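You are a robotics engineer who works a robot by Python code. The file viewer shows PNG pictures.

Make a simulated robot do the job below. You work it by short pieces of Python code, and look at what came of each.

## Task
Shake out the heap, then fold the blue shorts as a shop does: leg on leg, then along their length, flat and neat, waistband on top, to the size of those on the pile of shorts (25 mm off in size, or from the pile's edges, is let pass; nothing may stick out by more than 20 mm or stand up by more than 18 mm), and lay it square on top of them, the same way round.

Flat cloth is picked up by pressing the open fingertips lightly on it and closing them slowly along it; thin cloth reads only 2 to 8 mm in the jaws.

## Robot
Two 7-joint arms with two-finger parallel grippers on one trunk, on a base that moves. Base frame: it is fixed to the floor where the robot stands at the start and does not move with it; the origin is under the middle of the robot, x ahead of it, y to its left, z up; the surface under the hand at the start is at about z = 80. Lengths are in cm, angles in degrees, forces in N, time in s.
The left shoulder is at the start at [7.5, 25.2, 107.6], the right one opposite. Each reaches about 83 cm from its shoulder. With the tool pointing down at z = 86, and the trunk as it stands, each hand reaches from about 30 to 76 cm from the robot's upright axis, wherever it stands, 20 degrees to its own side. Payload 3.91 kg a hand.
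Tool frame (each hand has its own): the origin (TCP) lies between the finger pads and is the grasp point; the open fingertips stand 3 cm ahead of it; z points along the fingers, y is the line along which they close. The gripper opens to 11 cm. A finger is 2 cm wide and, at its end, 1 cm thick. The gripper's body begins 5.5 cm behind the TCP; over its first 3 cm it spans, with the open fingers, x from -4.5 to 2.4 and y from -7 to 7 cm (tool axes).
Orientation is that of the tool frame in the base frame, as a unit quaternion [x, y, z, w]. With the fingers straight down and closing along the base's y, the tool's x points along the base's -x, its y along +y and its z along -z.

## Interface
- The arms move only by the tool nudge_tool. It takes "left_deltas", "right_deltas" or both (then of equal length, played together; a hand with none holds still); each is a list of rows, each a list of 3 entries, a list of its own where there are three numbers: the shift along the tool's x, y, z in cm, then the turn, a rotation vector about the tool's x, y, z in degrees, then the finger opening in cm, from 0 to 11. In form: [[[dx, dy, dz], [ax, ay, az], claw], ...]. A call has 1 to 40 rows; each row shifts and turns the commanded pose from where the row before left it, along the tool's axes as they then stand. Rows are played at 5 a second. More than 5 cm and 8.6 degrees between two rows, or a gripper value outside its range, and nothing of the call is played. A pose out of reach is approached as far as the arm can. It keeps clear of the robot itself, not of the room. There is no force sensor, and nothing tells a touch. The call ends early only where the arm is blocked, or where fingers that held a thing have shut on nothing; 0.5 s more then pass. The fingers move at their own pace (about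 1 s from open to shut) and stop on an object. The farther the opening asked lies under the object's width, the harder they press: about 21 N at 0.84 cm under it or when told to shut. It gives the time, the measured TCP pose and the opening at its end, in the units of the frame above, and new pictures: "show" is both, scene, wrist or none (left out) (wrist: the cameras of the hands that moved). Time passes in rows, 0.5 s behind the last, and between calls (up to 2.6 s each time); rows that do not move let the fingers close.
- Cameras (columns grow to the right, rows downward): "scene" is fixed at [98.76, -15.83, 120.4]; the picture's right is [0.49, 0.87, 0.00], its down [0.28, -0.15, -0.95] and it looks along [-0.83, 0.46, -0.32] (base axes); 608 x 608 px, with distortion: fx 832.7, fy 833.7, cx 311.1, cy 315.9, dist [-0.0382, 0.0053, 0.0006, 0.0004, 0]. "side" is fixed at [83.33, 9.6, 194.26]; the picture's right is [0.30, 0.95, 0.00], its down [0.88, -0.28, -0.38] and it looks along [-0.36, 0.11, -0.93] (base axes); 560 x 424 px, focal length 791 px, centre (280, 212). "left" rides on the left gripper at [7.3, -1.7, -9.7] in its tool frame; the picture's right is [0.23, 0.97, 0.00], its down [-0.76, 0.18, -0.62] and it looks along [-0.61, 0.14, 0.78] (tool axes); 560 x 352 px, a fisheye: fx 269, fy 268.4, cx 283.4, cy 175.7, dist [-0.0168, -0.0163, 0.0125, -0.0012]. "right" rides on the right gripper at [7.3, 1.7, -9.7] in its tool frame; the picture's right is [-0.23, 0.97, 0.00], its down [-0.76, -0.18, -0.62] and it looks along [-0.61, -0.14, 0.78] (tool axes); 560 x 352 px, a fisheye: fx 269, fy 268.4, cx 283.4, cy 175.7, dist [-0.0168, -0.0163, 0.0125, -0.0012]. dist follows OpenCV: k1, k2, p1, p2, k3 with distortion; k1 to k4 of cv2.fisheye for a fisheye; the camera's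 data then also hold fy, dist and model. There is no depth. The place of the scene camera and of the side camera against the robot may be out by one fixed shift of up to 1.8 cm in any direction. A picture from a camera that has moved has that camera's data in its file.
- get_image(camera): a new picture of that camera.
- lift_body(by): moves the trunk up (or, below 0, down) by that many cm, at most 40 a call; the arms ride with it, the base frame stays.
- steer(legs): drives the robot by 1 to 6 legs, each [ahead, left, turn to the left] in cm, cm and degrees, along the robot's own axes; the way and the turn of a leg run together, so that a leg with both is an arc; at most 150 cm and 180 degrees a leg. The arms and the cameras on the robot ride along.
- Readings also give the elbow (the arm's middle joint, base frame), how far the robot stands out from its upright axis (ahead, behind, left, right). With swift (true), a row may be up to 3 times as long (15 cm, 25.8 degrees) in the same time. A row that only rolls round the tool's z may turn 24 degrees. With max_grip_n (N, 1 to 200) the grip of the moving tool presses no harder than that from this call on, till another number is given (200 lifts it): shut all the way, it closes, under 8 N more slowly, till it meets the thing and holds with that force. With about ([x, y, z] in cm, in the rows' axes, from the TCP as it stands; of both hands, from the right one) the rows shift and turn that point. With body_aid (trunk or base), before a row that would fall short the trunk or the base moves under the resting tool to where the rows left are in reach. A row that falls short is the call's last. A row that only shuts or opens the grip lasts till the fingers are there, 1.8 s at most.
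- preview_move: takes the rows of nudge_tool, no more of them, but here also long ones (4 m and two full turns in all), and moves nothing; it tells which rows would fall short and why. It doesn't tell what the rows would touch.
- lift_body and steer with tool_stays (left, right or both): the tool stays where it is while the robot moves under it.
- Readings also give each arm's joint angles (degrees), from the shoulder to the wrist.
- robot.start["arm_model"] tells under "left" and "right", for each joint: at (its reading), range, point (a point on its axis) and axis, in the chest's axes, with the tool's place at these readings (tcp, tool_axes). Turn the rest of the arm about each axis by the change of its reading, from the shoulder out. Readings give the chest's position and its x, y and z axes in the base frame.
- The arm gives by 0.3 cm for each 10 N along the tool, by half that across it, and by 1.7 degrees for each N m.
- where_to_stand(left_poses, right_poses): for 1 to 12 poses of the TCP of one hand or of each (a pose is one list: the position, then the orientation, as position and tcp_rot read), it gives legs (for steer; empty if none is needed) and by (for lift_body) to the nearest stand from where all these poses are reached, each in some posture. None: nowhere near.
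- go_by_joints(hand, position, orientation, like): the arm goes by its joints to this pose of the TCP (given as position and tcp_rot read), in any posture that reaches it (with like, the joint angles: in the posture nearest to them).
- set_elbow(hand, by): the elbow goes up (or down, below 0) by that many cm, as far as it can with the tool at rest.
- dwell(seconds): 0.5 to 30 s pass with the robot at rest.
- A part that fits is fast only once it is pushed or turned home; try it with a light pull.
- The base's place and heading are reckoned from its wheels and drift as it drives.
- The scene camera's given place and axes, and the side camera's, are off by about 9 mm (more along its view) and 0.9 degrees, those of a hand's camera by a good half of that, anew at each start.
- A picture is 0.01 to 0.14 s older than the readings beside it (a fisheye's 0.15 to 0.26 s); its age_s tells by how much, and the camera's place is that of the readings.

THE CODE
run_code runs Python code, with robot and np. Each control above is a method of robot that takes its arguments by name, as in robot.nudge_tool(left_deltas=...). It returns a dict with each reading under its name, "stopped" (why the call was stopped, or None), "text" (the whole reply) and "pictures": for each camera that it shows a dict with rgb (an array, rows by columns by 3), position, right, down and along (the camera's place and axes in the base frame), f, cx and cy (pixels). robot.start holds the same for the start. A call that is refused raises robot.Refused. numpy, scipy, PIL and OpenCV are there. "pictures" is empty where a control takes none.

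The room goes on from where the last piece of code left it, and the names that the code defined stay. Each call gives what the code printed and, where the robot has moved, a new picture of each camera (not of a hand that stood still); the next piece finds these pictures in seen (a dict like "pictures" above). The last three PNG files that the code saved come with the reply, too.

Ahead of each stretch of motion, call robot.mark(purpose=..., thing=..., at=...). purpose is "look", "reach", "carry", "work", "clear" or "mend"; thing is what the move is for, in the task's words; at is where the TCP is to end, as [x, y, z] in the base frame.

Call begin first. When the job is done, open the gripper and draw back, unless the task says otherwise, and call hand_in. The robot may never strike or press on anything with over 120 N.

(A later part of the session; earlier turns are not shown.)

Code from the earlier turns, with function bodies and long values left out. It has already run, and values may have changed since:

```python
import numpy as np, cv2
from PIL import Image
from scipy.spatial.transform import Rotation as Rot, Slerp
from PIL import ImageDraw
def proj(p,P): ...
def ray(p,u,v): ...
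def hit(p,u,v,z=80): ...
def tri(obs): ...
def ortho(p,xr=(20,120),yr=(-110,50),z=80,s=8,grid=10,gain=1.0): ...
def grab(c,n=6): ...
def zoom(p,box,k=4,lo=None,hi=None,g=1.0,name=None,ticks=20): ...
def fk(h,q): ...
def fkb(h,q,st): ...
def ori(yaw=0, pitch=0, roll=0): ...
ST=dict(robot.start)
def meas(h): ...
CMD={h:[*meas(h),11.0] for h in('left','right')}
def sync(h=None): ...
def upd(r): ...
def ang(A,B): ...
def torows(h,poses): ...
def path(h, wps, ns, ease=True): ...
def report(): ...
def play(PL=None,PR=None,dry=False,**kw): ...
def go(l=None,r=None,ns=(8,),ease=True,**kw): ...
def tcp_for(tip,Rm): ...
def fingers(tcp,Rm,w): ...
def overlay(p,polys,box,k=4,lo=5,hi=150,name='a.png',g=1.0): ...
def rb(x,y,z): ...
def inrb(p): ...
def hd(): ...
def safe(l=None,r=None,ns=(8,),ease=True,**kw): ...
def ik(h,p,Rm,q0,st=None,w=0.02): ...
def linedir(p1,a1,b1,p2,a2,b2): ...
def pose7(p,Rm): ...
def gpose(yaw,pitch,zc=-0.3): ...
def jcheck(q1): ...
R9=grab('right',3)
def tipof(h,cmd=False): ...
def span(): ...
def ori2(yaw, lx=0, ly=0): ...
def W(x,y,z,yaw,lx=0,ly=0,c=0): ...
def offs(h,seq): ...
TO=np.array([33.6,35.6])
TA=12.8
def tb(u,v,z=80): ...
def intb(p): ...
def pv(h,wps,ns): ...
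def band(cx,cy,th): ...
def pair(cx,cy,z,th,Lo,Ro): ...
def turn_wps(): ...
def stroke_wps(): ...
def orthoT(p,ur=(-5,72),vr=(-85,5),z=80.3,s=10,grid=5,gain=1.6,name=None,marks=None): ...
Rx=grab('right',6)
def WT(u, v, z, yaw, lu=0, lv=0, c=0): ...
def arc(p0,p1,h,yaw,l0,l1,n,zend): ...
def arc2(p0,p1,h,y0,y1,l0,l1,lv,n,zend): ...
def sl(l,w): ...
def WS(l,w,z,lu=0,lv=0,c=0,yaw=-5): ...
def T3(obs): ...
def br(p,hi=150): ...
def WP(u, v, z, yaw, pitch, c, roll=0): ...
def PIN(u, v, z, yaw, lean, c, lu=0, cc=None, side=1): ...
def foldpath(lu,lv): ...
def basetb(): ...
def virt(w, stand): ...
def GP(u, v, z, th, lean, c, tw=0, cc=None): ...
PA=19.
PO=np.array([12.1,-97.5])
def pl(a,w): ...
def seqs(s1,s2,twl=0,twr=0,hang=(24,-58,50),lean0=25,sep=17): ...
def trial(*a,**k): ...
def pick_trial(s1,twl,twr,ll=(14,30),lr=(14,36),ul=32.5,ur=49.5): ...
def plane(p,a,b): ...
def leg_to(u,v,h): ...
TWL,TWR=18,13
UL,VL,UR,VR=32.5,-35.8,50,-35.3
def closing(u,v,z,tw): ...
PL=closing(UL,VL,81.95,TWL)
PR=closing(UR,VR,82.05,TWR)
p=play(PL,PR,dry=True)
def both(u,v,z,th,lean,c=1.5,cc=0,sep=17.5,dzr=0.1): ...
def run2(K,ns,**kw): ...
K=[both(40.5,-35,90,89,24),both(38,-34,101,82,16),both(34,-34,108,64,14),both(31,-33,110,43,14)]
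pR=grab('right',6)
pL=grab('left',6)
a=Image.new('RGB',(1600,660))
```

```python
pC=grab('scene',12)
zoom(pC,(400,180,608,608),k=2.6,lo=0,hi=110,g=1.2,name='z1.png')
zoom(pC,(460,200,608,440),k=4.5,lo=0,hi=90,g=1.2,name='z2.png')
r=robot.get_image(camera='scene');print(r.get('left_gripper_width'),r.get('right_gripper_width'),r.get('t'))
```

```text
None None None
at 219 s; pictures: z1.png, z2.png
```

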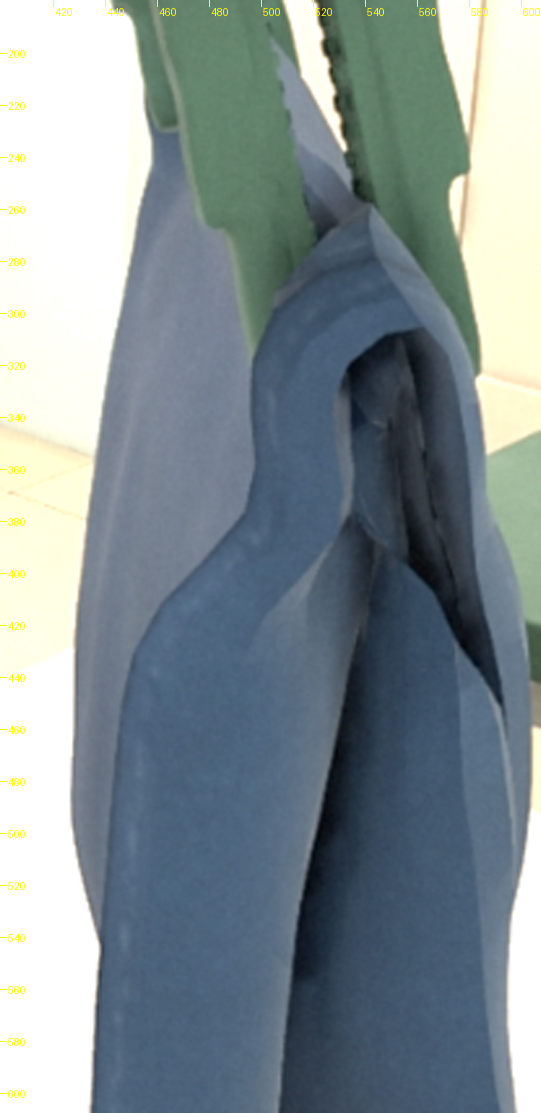

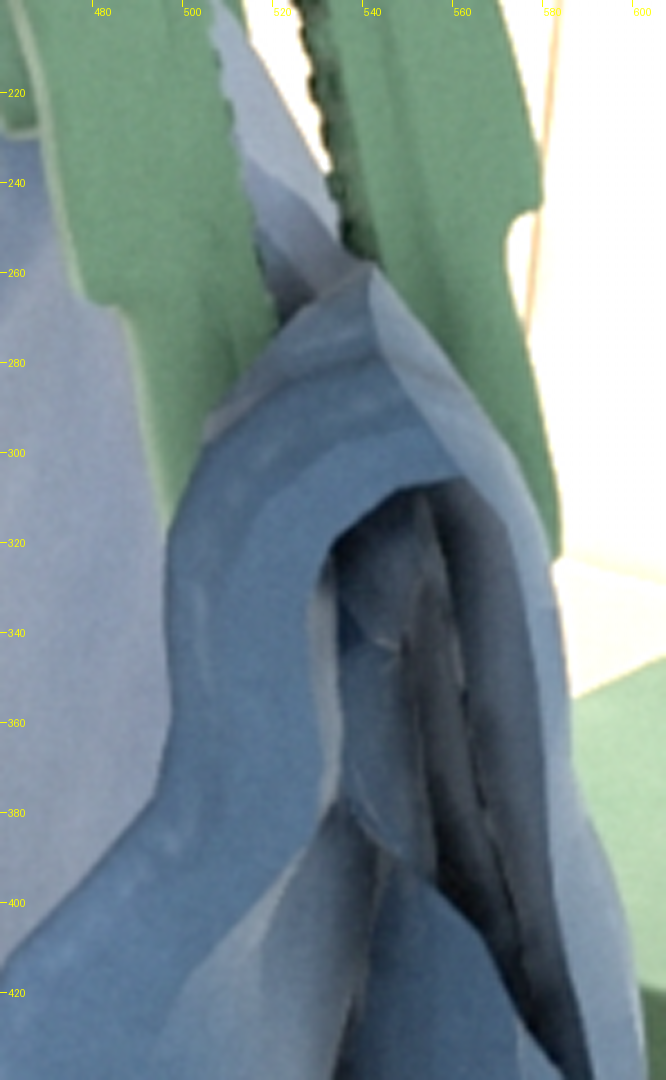

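```python
s2=(-23.5,-106.5,6)
def Kp(a,z,lean,w=12.4,th=None,**k): return both(*pl(a,w),z,PA if th is None else th,lean,**k)
K=[Kp(24,107,10),Kp(24,104,10),Kp(22,99,16),Kp(13,91,26),Kp(4,85.3,34),Kp(0,90,30,c=4,cc=4)]
KV=[(virt(k[0],s2),virt(k[1],s2)) for k in K];ns=(3,2,3,4,4,2)
go(l=[k[0] for k in KV],r=[k[1] for k in KV],ns=ns,dry=True)
print(leg_to(*s2))
```

```text
left_deltas 18 max step 3.49 2.5
right_deltas 18 max step 3.49 2.5
right hand would fall short: row 18 (row 18: joint 4, 7 at its end (1 is at the shoulder); short by 0.6 cm and 0.0 degrees; the last pose is in reach with the trunk moved by 5.0 cm; with body_aid the robot looks for a place from which the rows are in reach)
[-14.982004791306775, -42.5279579221964, -23.7]
at 219 s; pictures: scene, side
```

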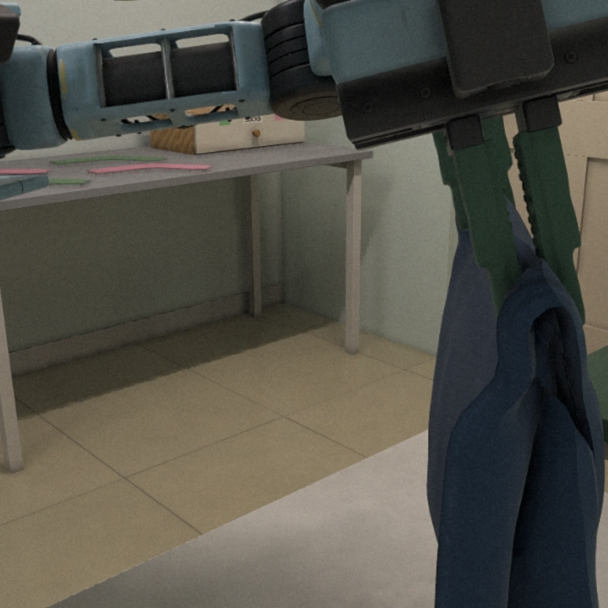

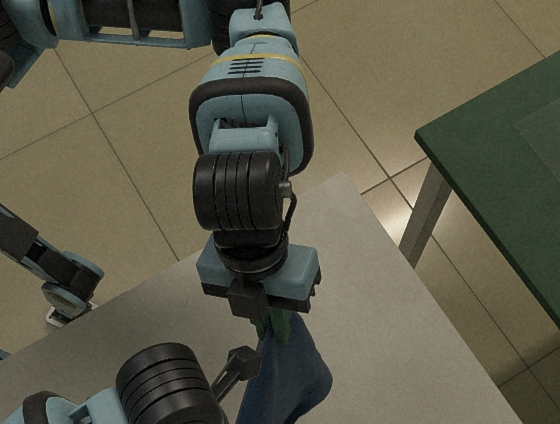

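```python
K=[Kp(25,107,14),Kp(25,104,14),Kp(23,99,18),Kp(13,91,26),Kp(3,85.3,34),Kp(-1.5,90,28,c=4,cc=4)]
for s2 in ((-26.5,-106,6),(-26.5,-108,10),(-27,-110,13),(-26,-104,4)):
    KV=[(virt(k[0],s2),virt(k[1],s2)) for k in K]
    print(s2);go(l=[k[0] for k in KV],r=[k[1] for k in KV],ns=ns,dry=True)
```

```text
(-26.5, -106, 6)
left_deltas 18 max step 3.74 3.0
right_deltas 18 max step 3.73 3.0
every row is in reach
(-26.5, -108, 10)
left_deltas 18 max step 3.74 3.0
right_deltas 18 max step 3.73 3.0
every row is in reach
(-27, -110, 13)
left_deltas 18 max step 4.11 3.0
right_deltas 18 max step 3.73 3.0
right hand would fall short: row 18 (row 18: joint 4, 6, 7 at its end (1 is at the shoulder); short by 0.7 cm and 1.0 degrees; the last pose is in reach with the trunk moved by 5.0 cm; with body_aid the robot looks for a place from which the rows are in reach)
(-26, -104, 4)
left_deltas 18 max step 3.74 3.0
right_deltas 18 max step 3.73 3.0
every row is in reach
at 219 s; pictures: scene, side
```

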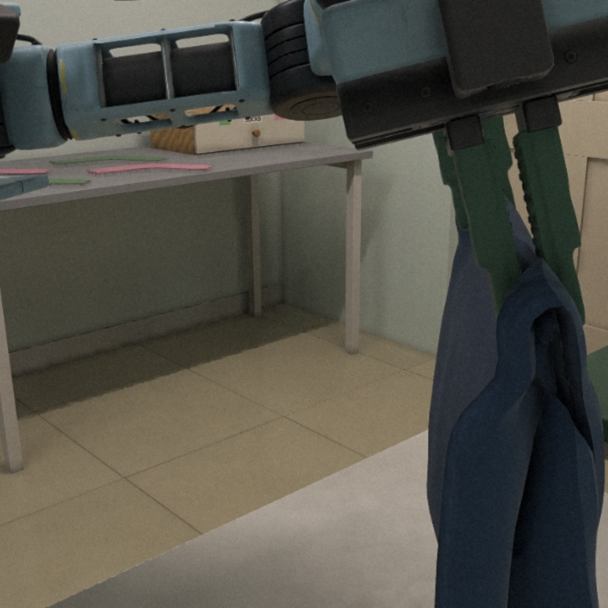

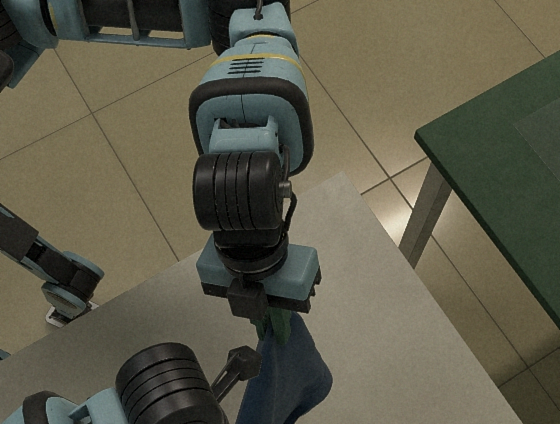

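```python
pR=grab('right',8);pL=grab('left',8)
a=Image.new('RGB',(1500,900))
a.paste(zoom(pR,(190,0,310,180),k=5,lo=10,hi=100),(0,0));a.paste(zoom(pL,(190,40,330,220),k=5,lo=10,hi=100),(750,0));a.save('a.png')
for a_,b_ in (((210,62),(207,121)),((217,40),(216,110)),((243,166),(210,210))):
    q,e=tri([(pR,*a_),(pL,*b_)]);print(intb(q).round(1),e.round(2))
print(intb(tipof('left')),intb(tipof('right')))
```

```text
[ 35.  -44.5  89.6] [0.54 0.54]
[ 34.5 -41.7  89.6] [0.76 0.76]
[ 39.9 -49.8 101.3] [0.3 0.3]
[ 24.39520255 -27.42879776 109.77767425] [ 36.49500834 -39.73458529 110.00242959]
at 219 s; pictures: a.png
```

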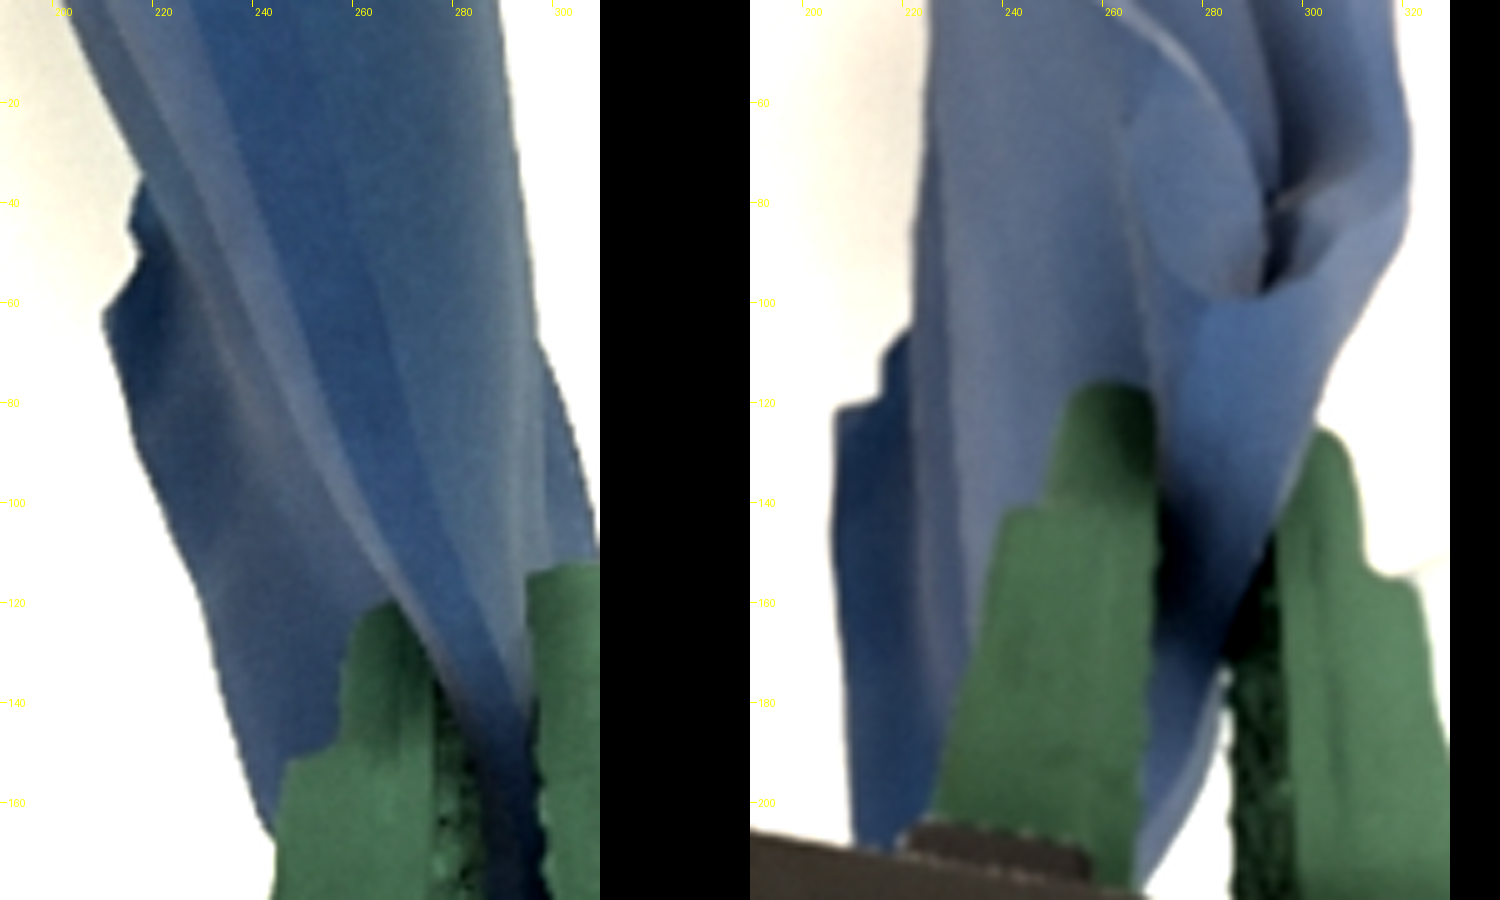

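```python
report();print(basetb())
pR=grab('right',2);pL=grab('left',2)
print(intb(pR['position']),intb(pL['position']))
a=Image.new('RGB',(1120,352));a.paste(Image.fromarray(pL['rgb']),(0,0));a.paste(Image.fromarray(pR['rgb']),(560,0));a.save('a.png')
```

```text
left [ 62.32  14.22 112.55] err [ 0.12 -0.13 -0.04] ang 0.3 grip 0.97 q [120.3, 25.3, -69.1, 91.4, 84.8, -92.3, -13.4] elb [28.2, 23.3, 118.11]
right [ 77.04   4.73 112.84] err [-0.11 -0.04  0.09] ang 0.2 grip 0.81 q [128.8, 15.2, -81.2, 73.6, 79.3, -104.4, 134.0] elb [74.8, -26.09, 122.41]
t 218.2 base [25.55, -29.55, 42.5] chest [28.95, -26.07, 115.53] stopped None
(np.float64(-22.283836922068083), np.float64(-61.747515027170735), 29.7)
[ 29.04458183 -33.11778173 120.85      ] [ 14.10739124 -22.17657351 118.95      ]
at 219 s; pictures: a.png
```

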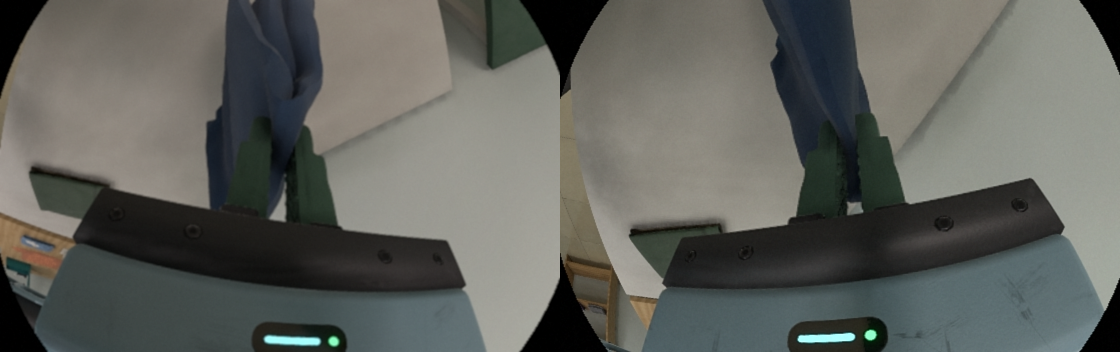

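```python
robot.mark(purpose='carry',thing='folded blue shorts',at=[float(x) for x in tb(*pl(22,12.4),113)])
r=run2([both(31,-33,112.3,43,14)],(2,))
if r is not None and not r['stopped']:
    rel={h:(inrb(CMD[h][0]),Rot.from_euler('z',-ST['robot x, y, heading'][2],degrees=True).as_matrix()@CMD[h][1]) for h in ('left','right')}
    r=robot.steer(legs=[leg_to(-26,-106.5,6)]);upd(r);sync();report();print(basetb())
    pR=grab('right',6);pL=grab('left',6)
    pile=[(12.1,-97.5),(36.2,-88.4),(42.2,-106),(36,-109),(38.7,-117),(21,-122),(12.1,-97.5)]
    a=Image.new('RGB',(1600,800))
    a.paste(orthoT(pL,ur=(2,52),vr=(-130,-80),s=16,z=83.4,gain=1.5,marks=[pile]),(0,0));a.paste(orthoT(pR,ur=(2,52),vr=(-130,-80),s=16,z=83.4,gain=1.5,marks=[pile]),(800,0));a.save('a.png')
    print(intb(pL['position']),intb(pR['position']))
```

```text
left_deltas 2 max step 1.21 0.0
right_deltas 2 max step 1.21 0.0
every row is in reach
left_deltas 2 max step 1.21 0.0
right_deltas 2 max step 1.21 0.0
left [ 62.32  14.22 114.82] err [ 0.12 -0.13 -0.07] ang 0.3 grip 0.97 q [122.3, 24.3, -68.1, 89.3, 86.2, -94.1, -14.2] elb [28.61, 23.0, 119.39]
right [ 77.02   4.66 115.1 ] err [-0.13 -0.11  0.05] ang 0.3 grip 0.81 q [132.4, 14.6, -83.3, 71.3, 82.6, -104.1, 132.7] elb [74.2, -26.21, 124.4]
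t 219.5 base [25.55, -29.55, 42.5] chest [28.94, -26.1, 115.58] stopped None
left [ 83.22 -48.42 114.8 ] err [0. 0. 0.] ang 0.0 grip 0.84 q [122.2, 24.4, -68.0, 89.3, 86.3, -94.1, -14.3] elb [55.8, -26.81, 119.32]
right [ 92.8  -63.08 115.12] err [0. 0. 0.] ang 0.0 grip 0.79 q [132.4, 14.5, -83.3, 71.1, 82.6, -104.1, 132.6] elb [77.7, -90.11, 124.39]
t 224.0 base [32.16, -73.37, 18.6] chest [36.37, -71.83, 115.55] stopped None
(np.float64(-25.546354855793368), np.float64(-105.9429953021052), 5.800000000000001)
[ 23.44893984 -84.64865103 121.11      ] [  32.60174962 -100.60291607  123.1       ]
at 226 s; pictures: scene, right, left, side, a.png
```

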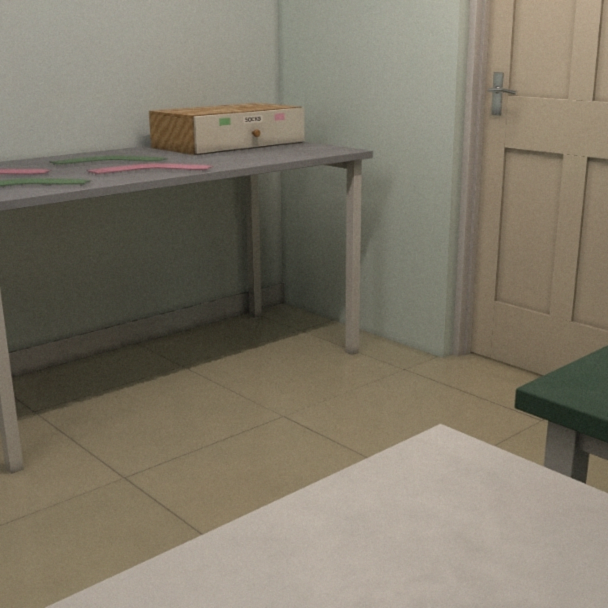

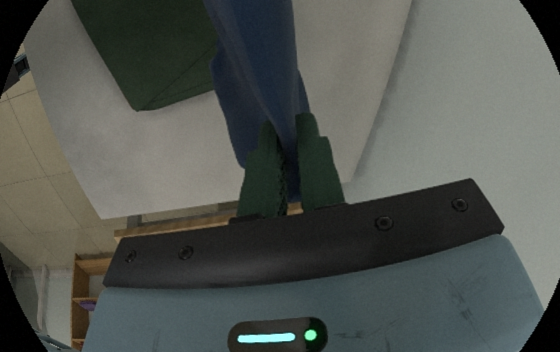

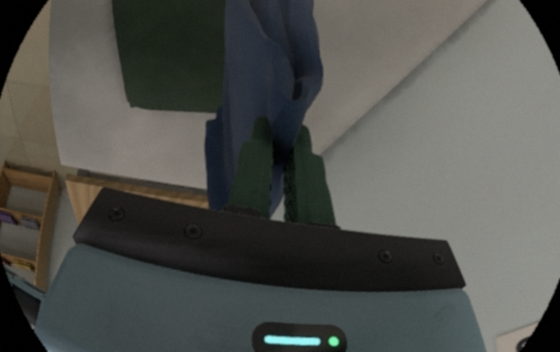

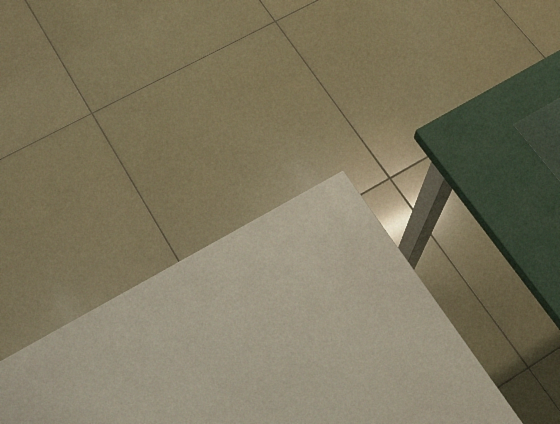

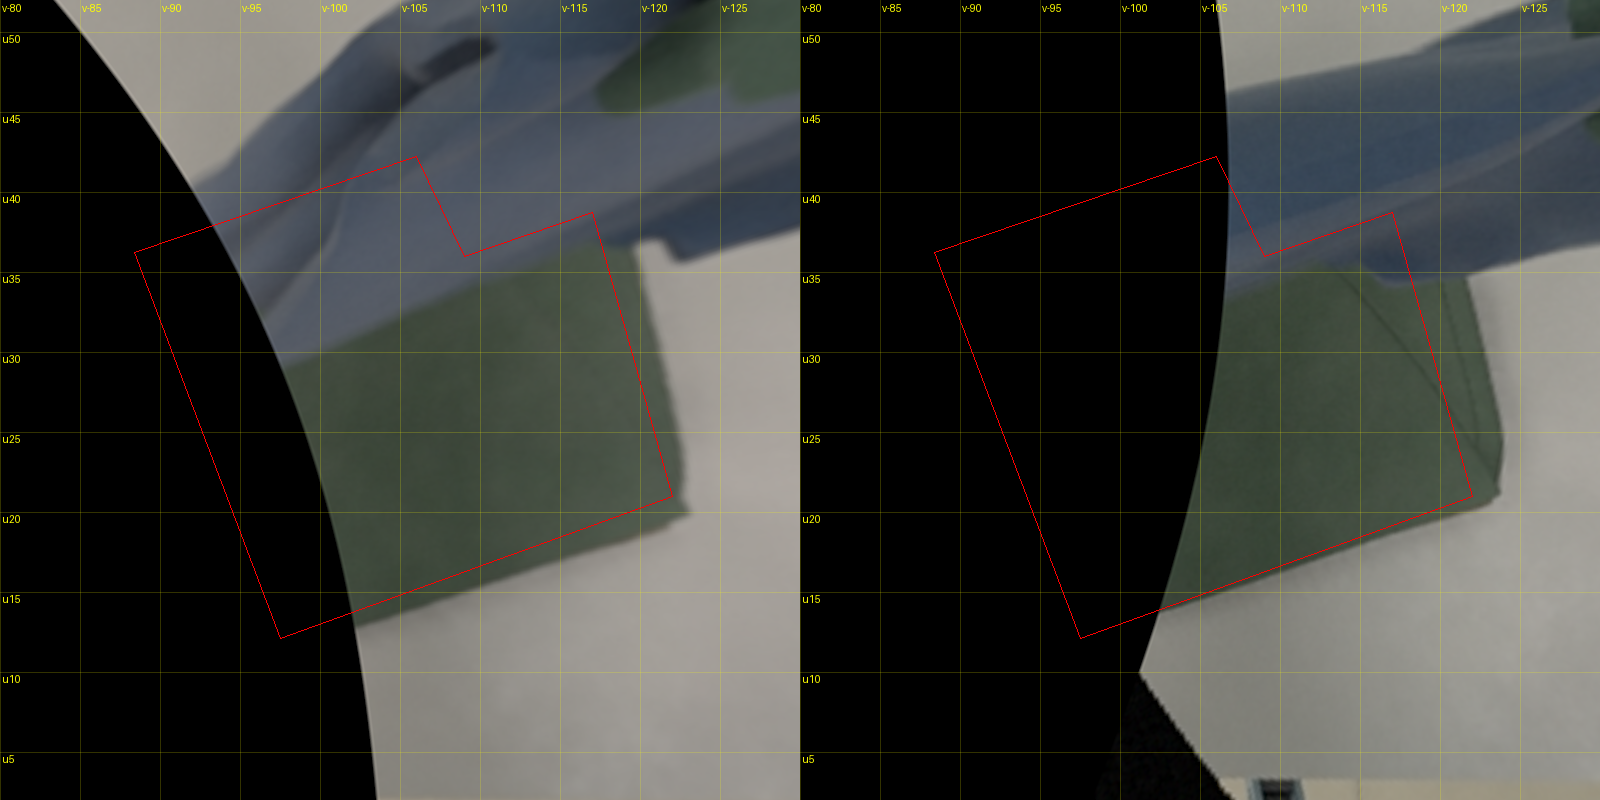

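```python
pLh,pRh=pL,pR
def orthoP(p,ar=(-8,36),wr=(-8,38),z=83.4,s=16,gain=1.5,name=None,grid=5,out=None,hi=255):
    As=ar[1]-np.arange(int((ar[1]-ar[0])*s))/s;Ws=wr[0]+np.arange(int((wr[1]-wr[0])*s))/s
    A,Wv=np.meshgrid(As,Ws,indexing='ij');t=np.radians(PA)
    U=PO[0]+A*np.cos(t)+Wv*np.sin(t);V=PO[1]+A*np.sin(t)-Wv*np.cos(t);c,s_=np.cos(np.radians(TA)),np.sin(np.radians(TA))
    P=np.stack([TO[0]+c*U-s_*V,TO[1]+s_*U+c*V,np.full_like(U,z)],-1);uv=proj(p,P).astype(np.float32)
    im=cv2.remap(p.get('f32',p['rgb']).astype(np.float32),uv[...,0],uv[...,1],cv2.INTER_CUBIC).clip(0,hi)
    I=Image.fromarray((255*(im/hi)**(1/gain)).astype(np.uint8));D=ImageDraw.Draw(I,'RGBA')
    for x in range(int(np.ceil(ar[0]/grid)*grid),int(ar[1])+1,grid):
        r=(ar[1]-x)*s;D.line([0,r,I.width,r],fill=(255,255,0,50));D.text((2,r+1),f'a{x}',fill=(255,255,0,255))
    for y in range(int(np.ceil(wr[0]/grid)*grid),int(wr[1])+1,grid):
        cc=(y-wr[0])*s;D.line([cc,0,cc,I.height],fill=(255,255,0,50));D.text((cc+2,2),f'w{y}',fill=(255,255,0,255))
    if out is not None: D.line([((w-wr[0])*s,(ar[1]-a)*s) for a,w in out],fill=(255,0,0,255))
    if name:I.save(name)
    return I
def inp(p):
    q=intb(p);d=q[:2]-PO;t=np.radians(PA);return np.array([d[0]*np.cos(t)+d[1]*np.sin(t),d[0]*np.sin(t)-d[1]*np.cos(t),q[2]])
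a=Image.new('RGB',(1472,1408))
for i,p in enumerate([Rx,R9,pLh,pRh]):
    a.paste(orthoP(p,hi=160,gain=1.3),((i%2)*736,(i//2)*704));print(inp(p['position']).round(1))
a.save('a.png')
```

```text
[  6.2 -35.5 125.3]
[ 19.7 -45.  138.7]
[ 14.9  -8.5 121.1]
[ 18.4   9.6 123.1]
at 226 s; pictures: a.png
```

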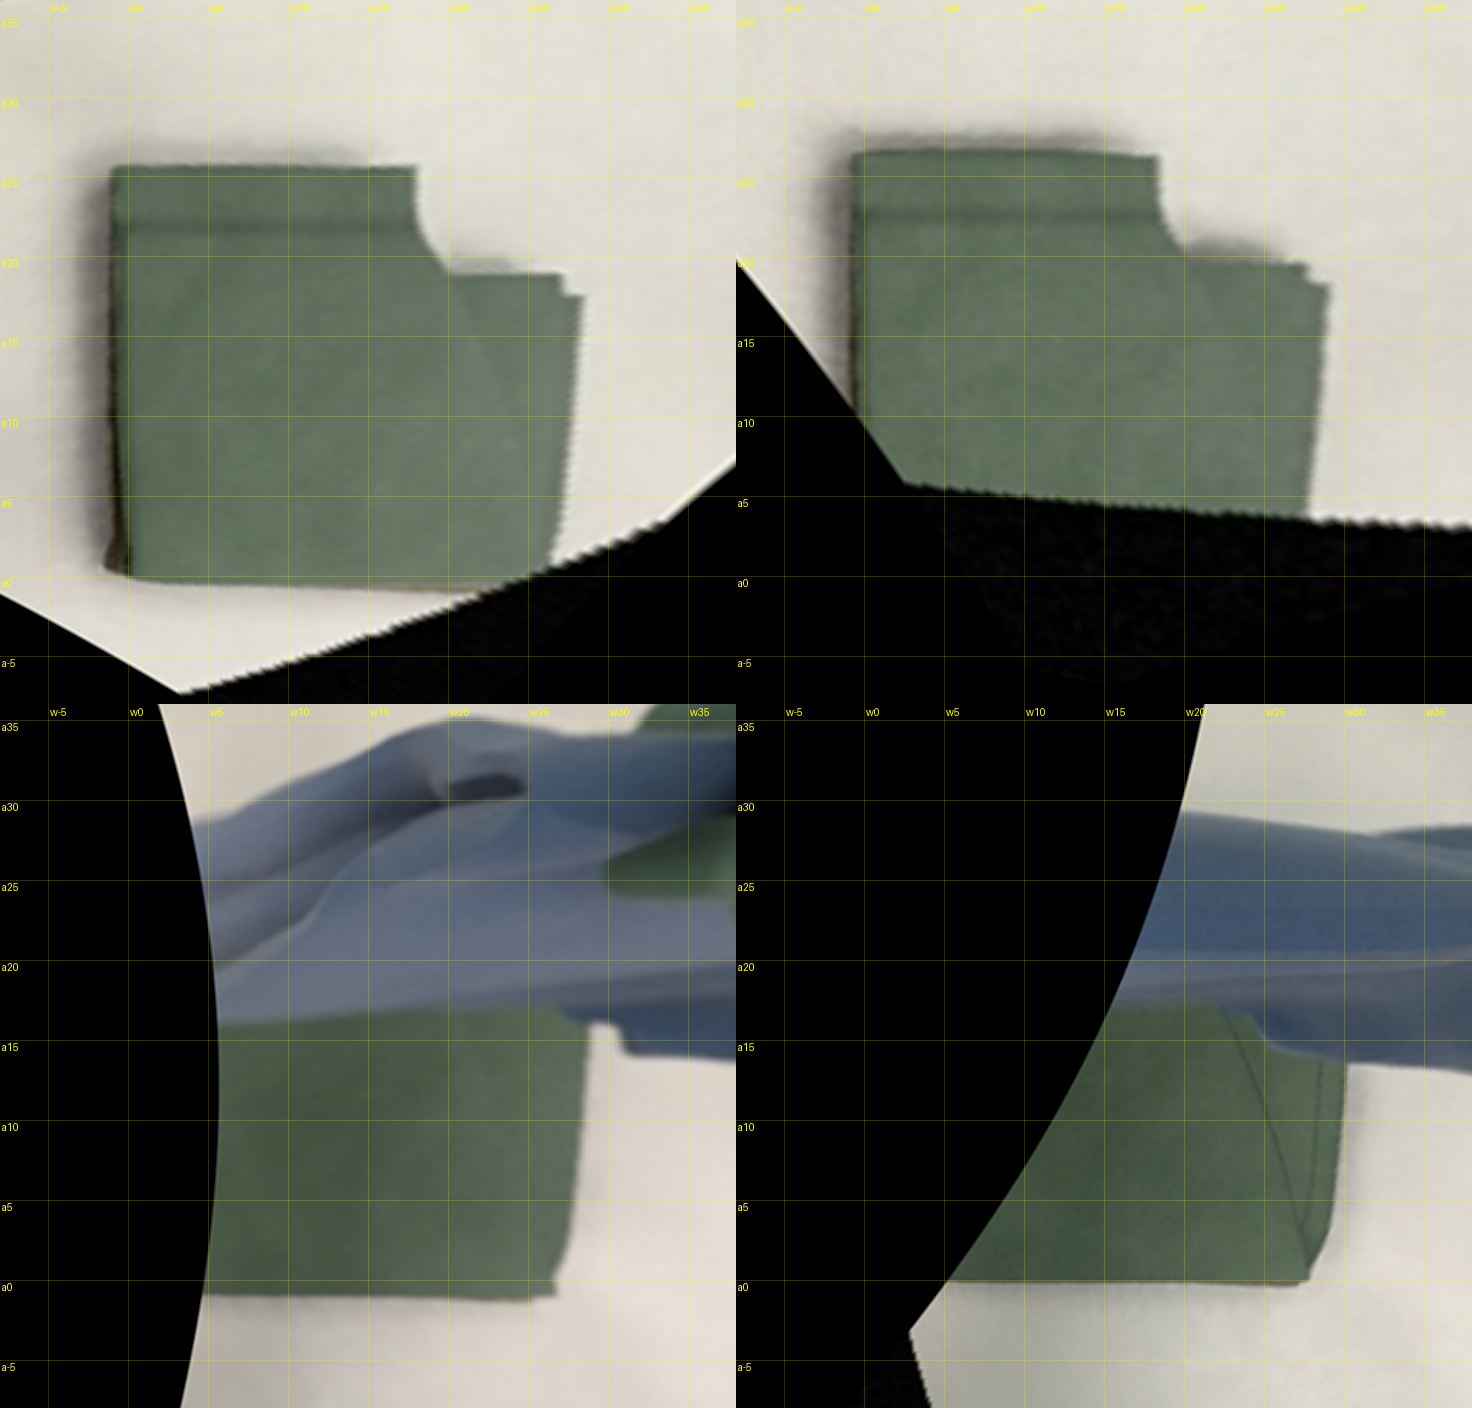

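```python
print(inp(tipof('left')),inp(tipof('right')))
WC=13.3
K=[Kp(27.3,108,18,WC),Kp(26.2,104,18,WC),Kp(23.2,100.2,20,WC),Kp(18,95.3,24,WC),Kp(12.5,91,27,WC)]
robot.mark(purpose='carry',thing='folded blue shorts onto the pile of shorts',at=[float(x) for x in tb(*pl(3,WC),87)])
r=run2(K,(6,4,4,4,4))
pR=grab('right',6);pL=grab('left',6)
a=Image.new('RGB',(1472,704))
for i,p in enumerate([pL,pR]):
    a.paste(orthoP(p,hi=160,gain=1.3),(i*736,0));print(inp(p['position']).round(1))
a.save('a.png')
b=Image.new('RGB',(1120,960));b.paste(zoom(pL,(0,0,560,240),k=2,lo=5,hi=130),(0,0));b.paste(zoom(pR,(0,0,560,240),k=2,lo=5,hi=130),(0,480));b.save('b.png')
```

```text
[ 18.87182968   2.35721975 112.02799956] [ 19.33091989  19.5985337  112.28287309]
left_deltas 22 max step 2.17 1.0
right_deltas 22 max step 2.17 1.0
every row is in reach
left_deltas 22 max step 2.17 1.0
right_deltas 22 max step 2.17 1.0
left [ 77.68 -54.55  93.3 ] err [ 0.03 -0.1   0.1 ] ang 0.3 grip 0.82 q [102.1, 26.9, -84.9, 117.1, 49.0, -81.7, 9.2] elb [54.59, -25.99, 107.59]
right [ 87.3  -69.27  93.43] err [-0.1   0.03  0.07] ang 0.5 grip 0.79 q [112.7, 33.8, -94.7, 112.4, 55.3, -86.8, 160.9] elb [79.0, -100.9, 112.8]
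t 231.0 base [32.15, -73.38, 18.6] chest [36.33, -71.84, 115.57] stopped None
[ 5.5 -6.2 98.7]
[  8.6  12.  101.1]
at 231 s; pictures: scene, right, left, side, a.png, b.png
```

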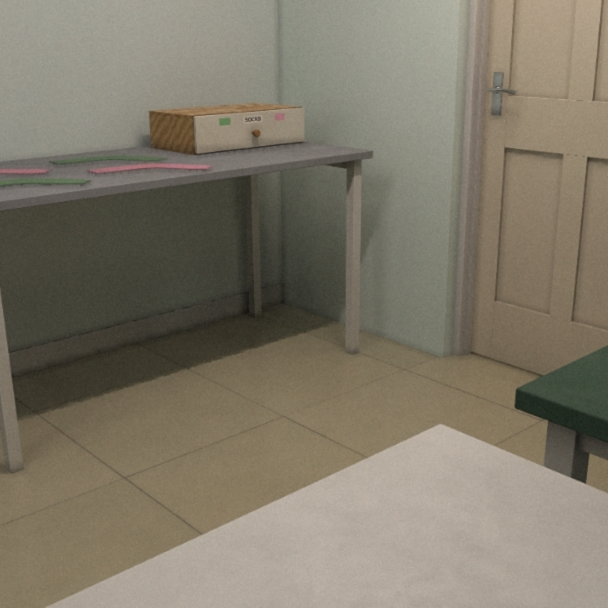

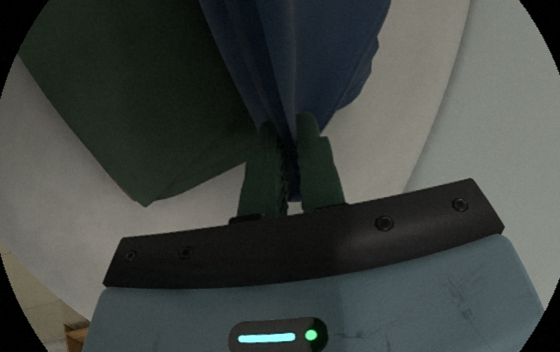

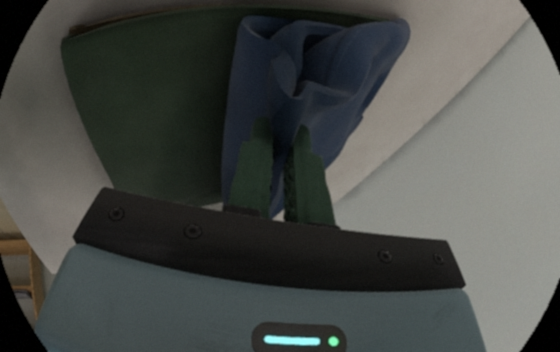

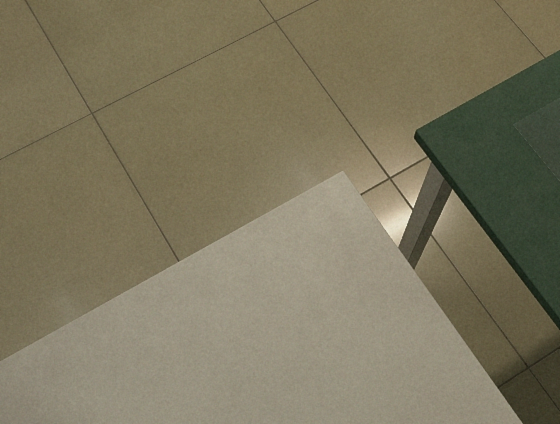

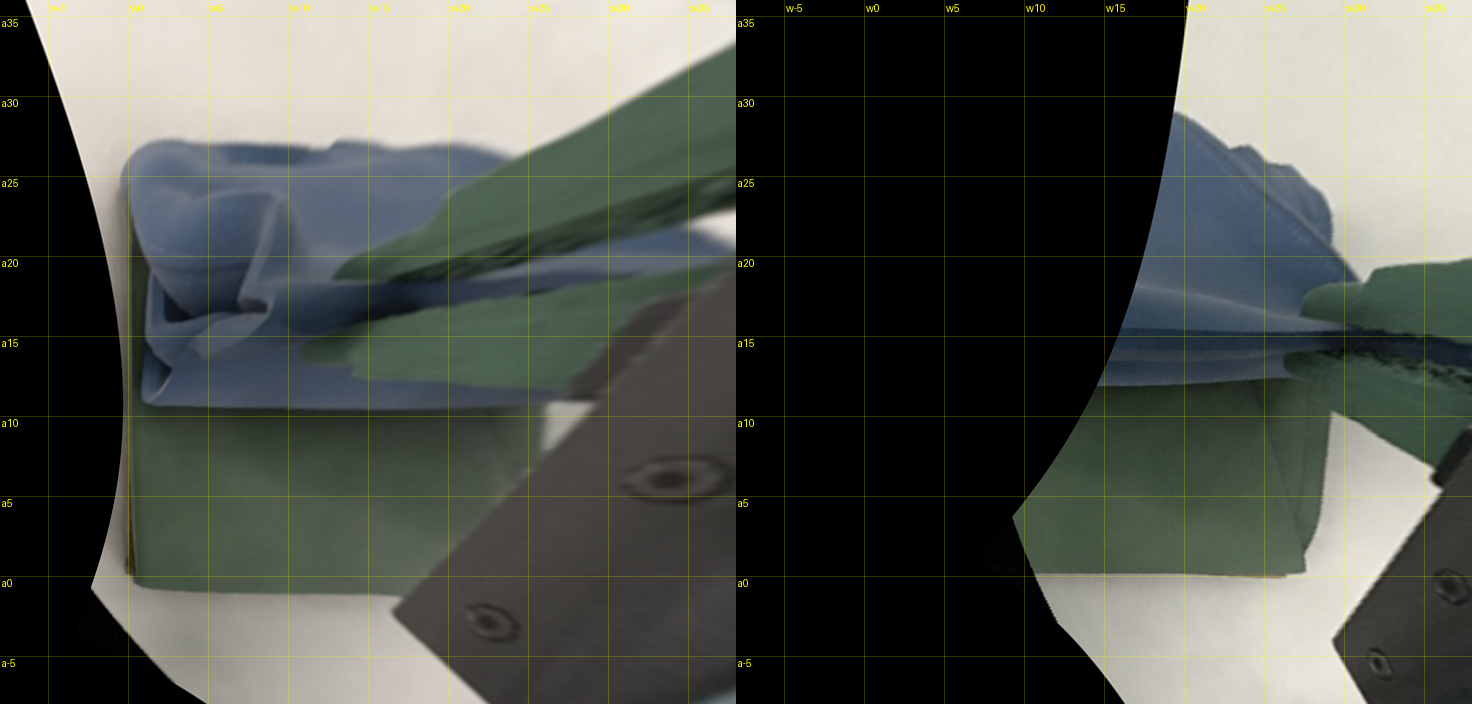

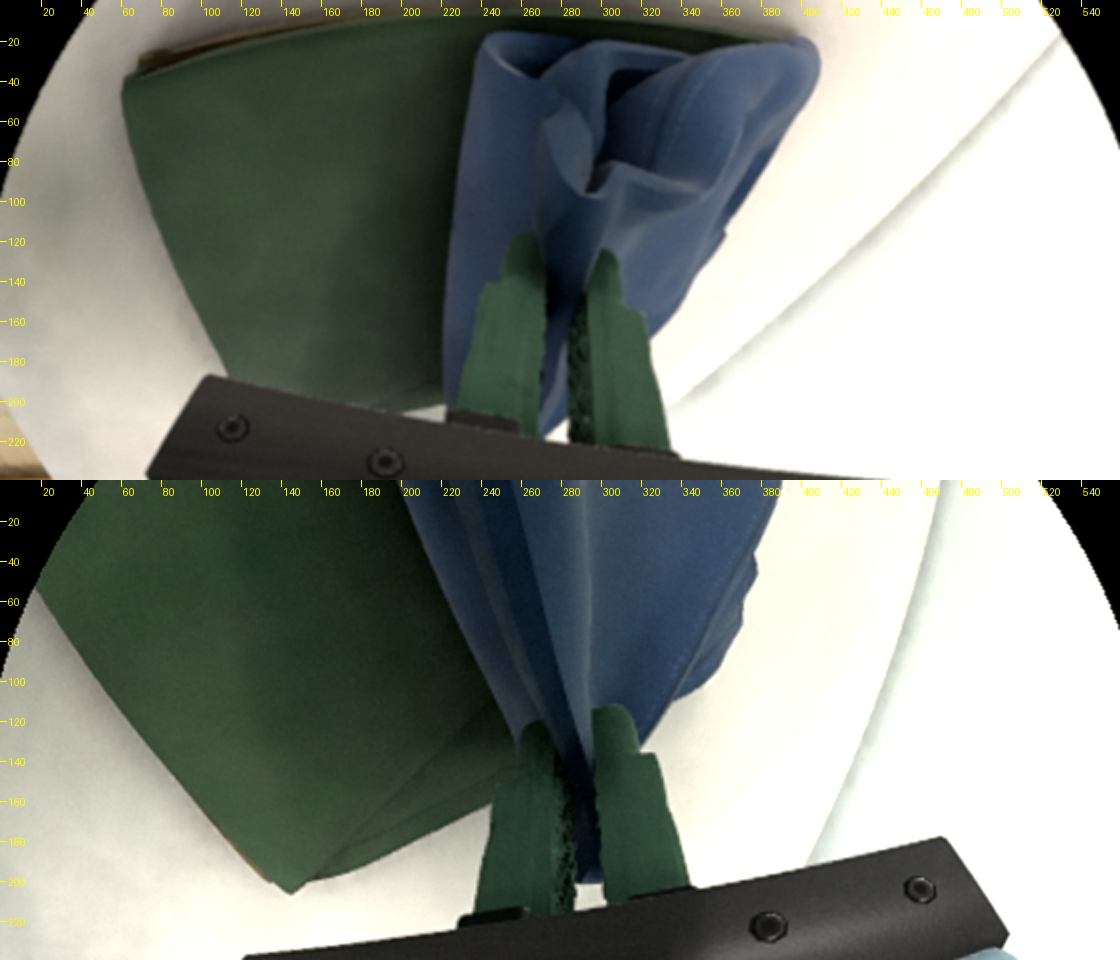

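```python
pR=grab('right',12);pL=grab('left',12)
zoom(pR,(290,0,410,150),k=7,lo=5,hi=100,name='z1.png',ticks=10)
zoom(pL,(210,0,420,180),k=5.4,lo=5,hi=100,name='z2.png');
```

```text
at 231 s; pictures: z1.png, z2.png
```

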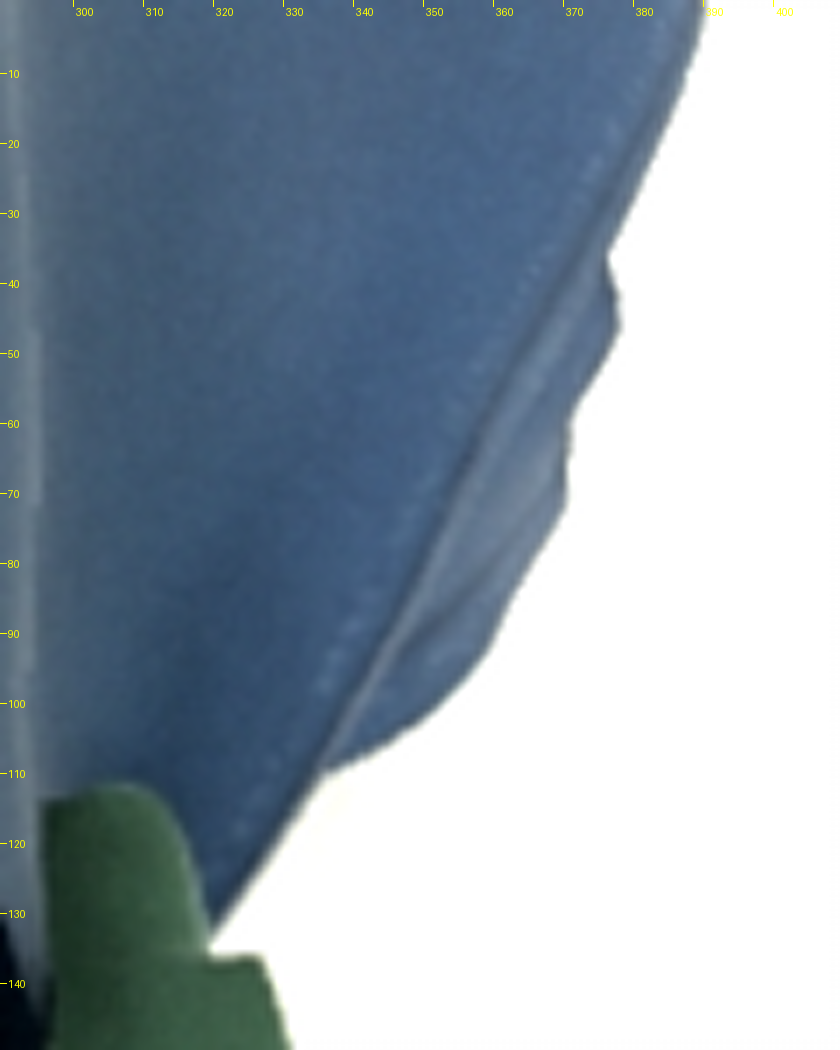

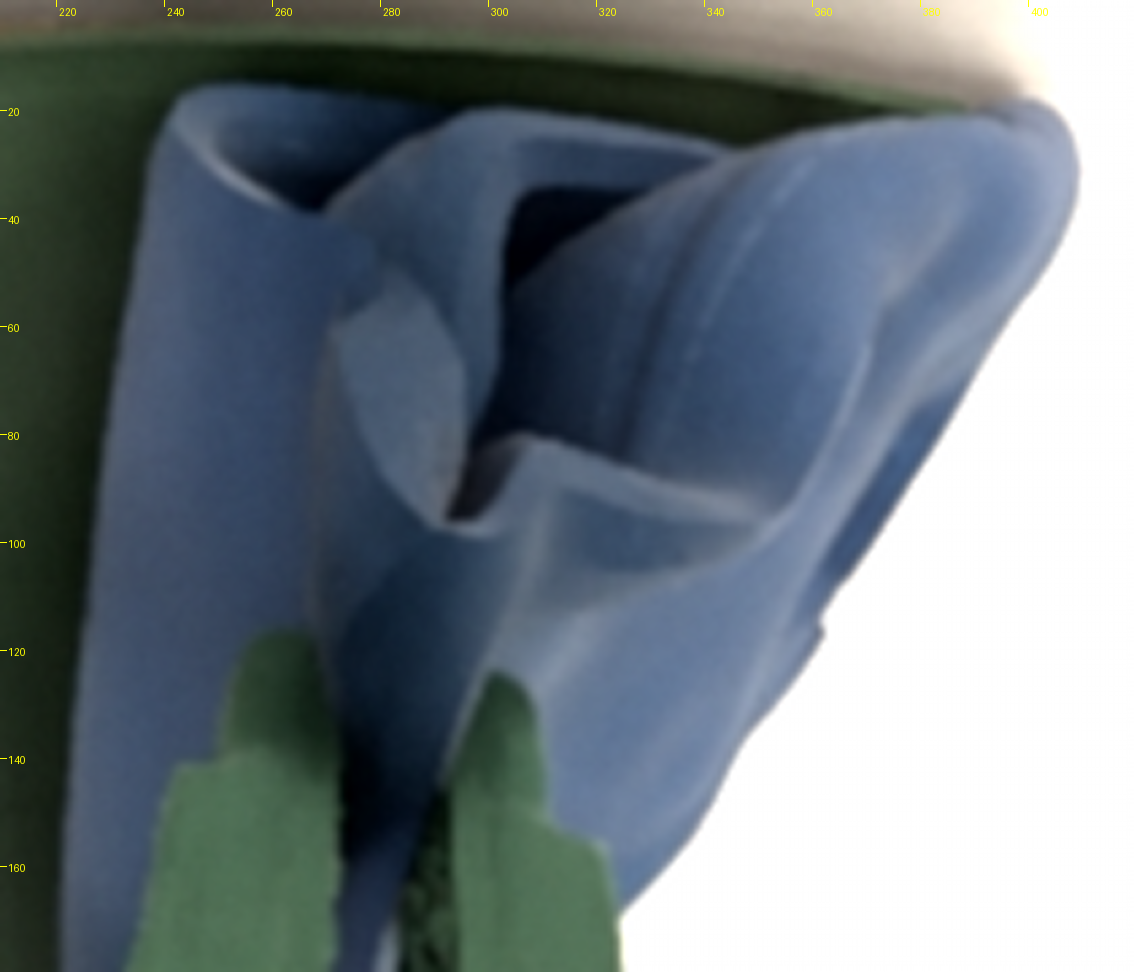

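```python
K=[Kp(8,88,30,WC),Kp(4.2,85.7,34,WC)]
r=run2(K,(4,4))
pR=grab('right',8);pL=grab('left',8)
a=Image.new('RGB',(1472,704))
for i,p in enumerate([pL,pR]):
    a.paste(orthoP(p,hi=160,gain=1.3,z=84),(i*736,0));print(inp(p['position']).round(1))
a.save('a.png')
b=Image.new('RGB',(1200,1200));b.paste(zoom(pL,(140,0,540,200),k=3,lo=5,hi=120),(0,0));b.paste(zoom(pR,(140,0,540,200),k=3,lo=5,hi=120),(0,600));b.save('b.png')
```

```text
left_deltas 8 max step 1.62 1.0
right_deltas 8 max step 1.62 1.0
every row is in reach
left_deltas 8 max step 1.62 1.0
right_deltas 8 max step 1.62 1.0
left [ 70.39 -59.08  87.72] err [ 0.01 -0.12  0.07] ang 0.7 grip 0.85 q [94.5, 21.9, -95.6, 128.4, 27.7, -91.3, 23.7] elb [55.0, -28.71, 102.78]
right [ 80.05 -73.78  87.89] err [-0.08  0.03  0.09] ang 0.3 grip 0.79 q [90.6, 41.1, -87.1, 130.9, 30.8, -96.4, 167.4] elb [75.71, -105.78, 103.4]
t 233.2 base [32.16, -73.38, 18.6] chest [36.34, -71.81, 115.6] stopped None
[-3.7 -6.2 92.4]
[-0.8 12.1 95.3]
at 233 s; pictures: scene, right, left, side, a.png, b.png
```

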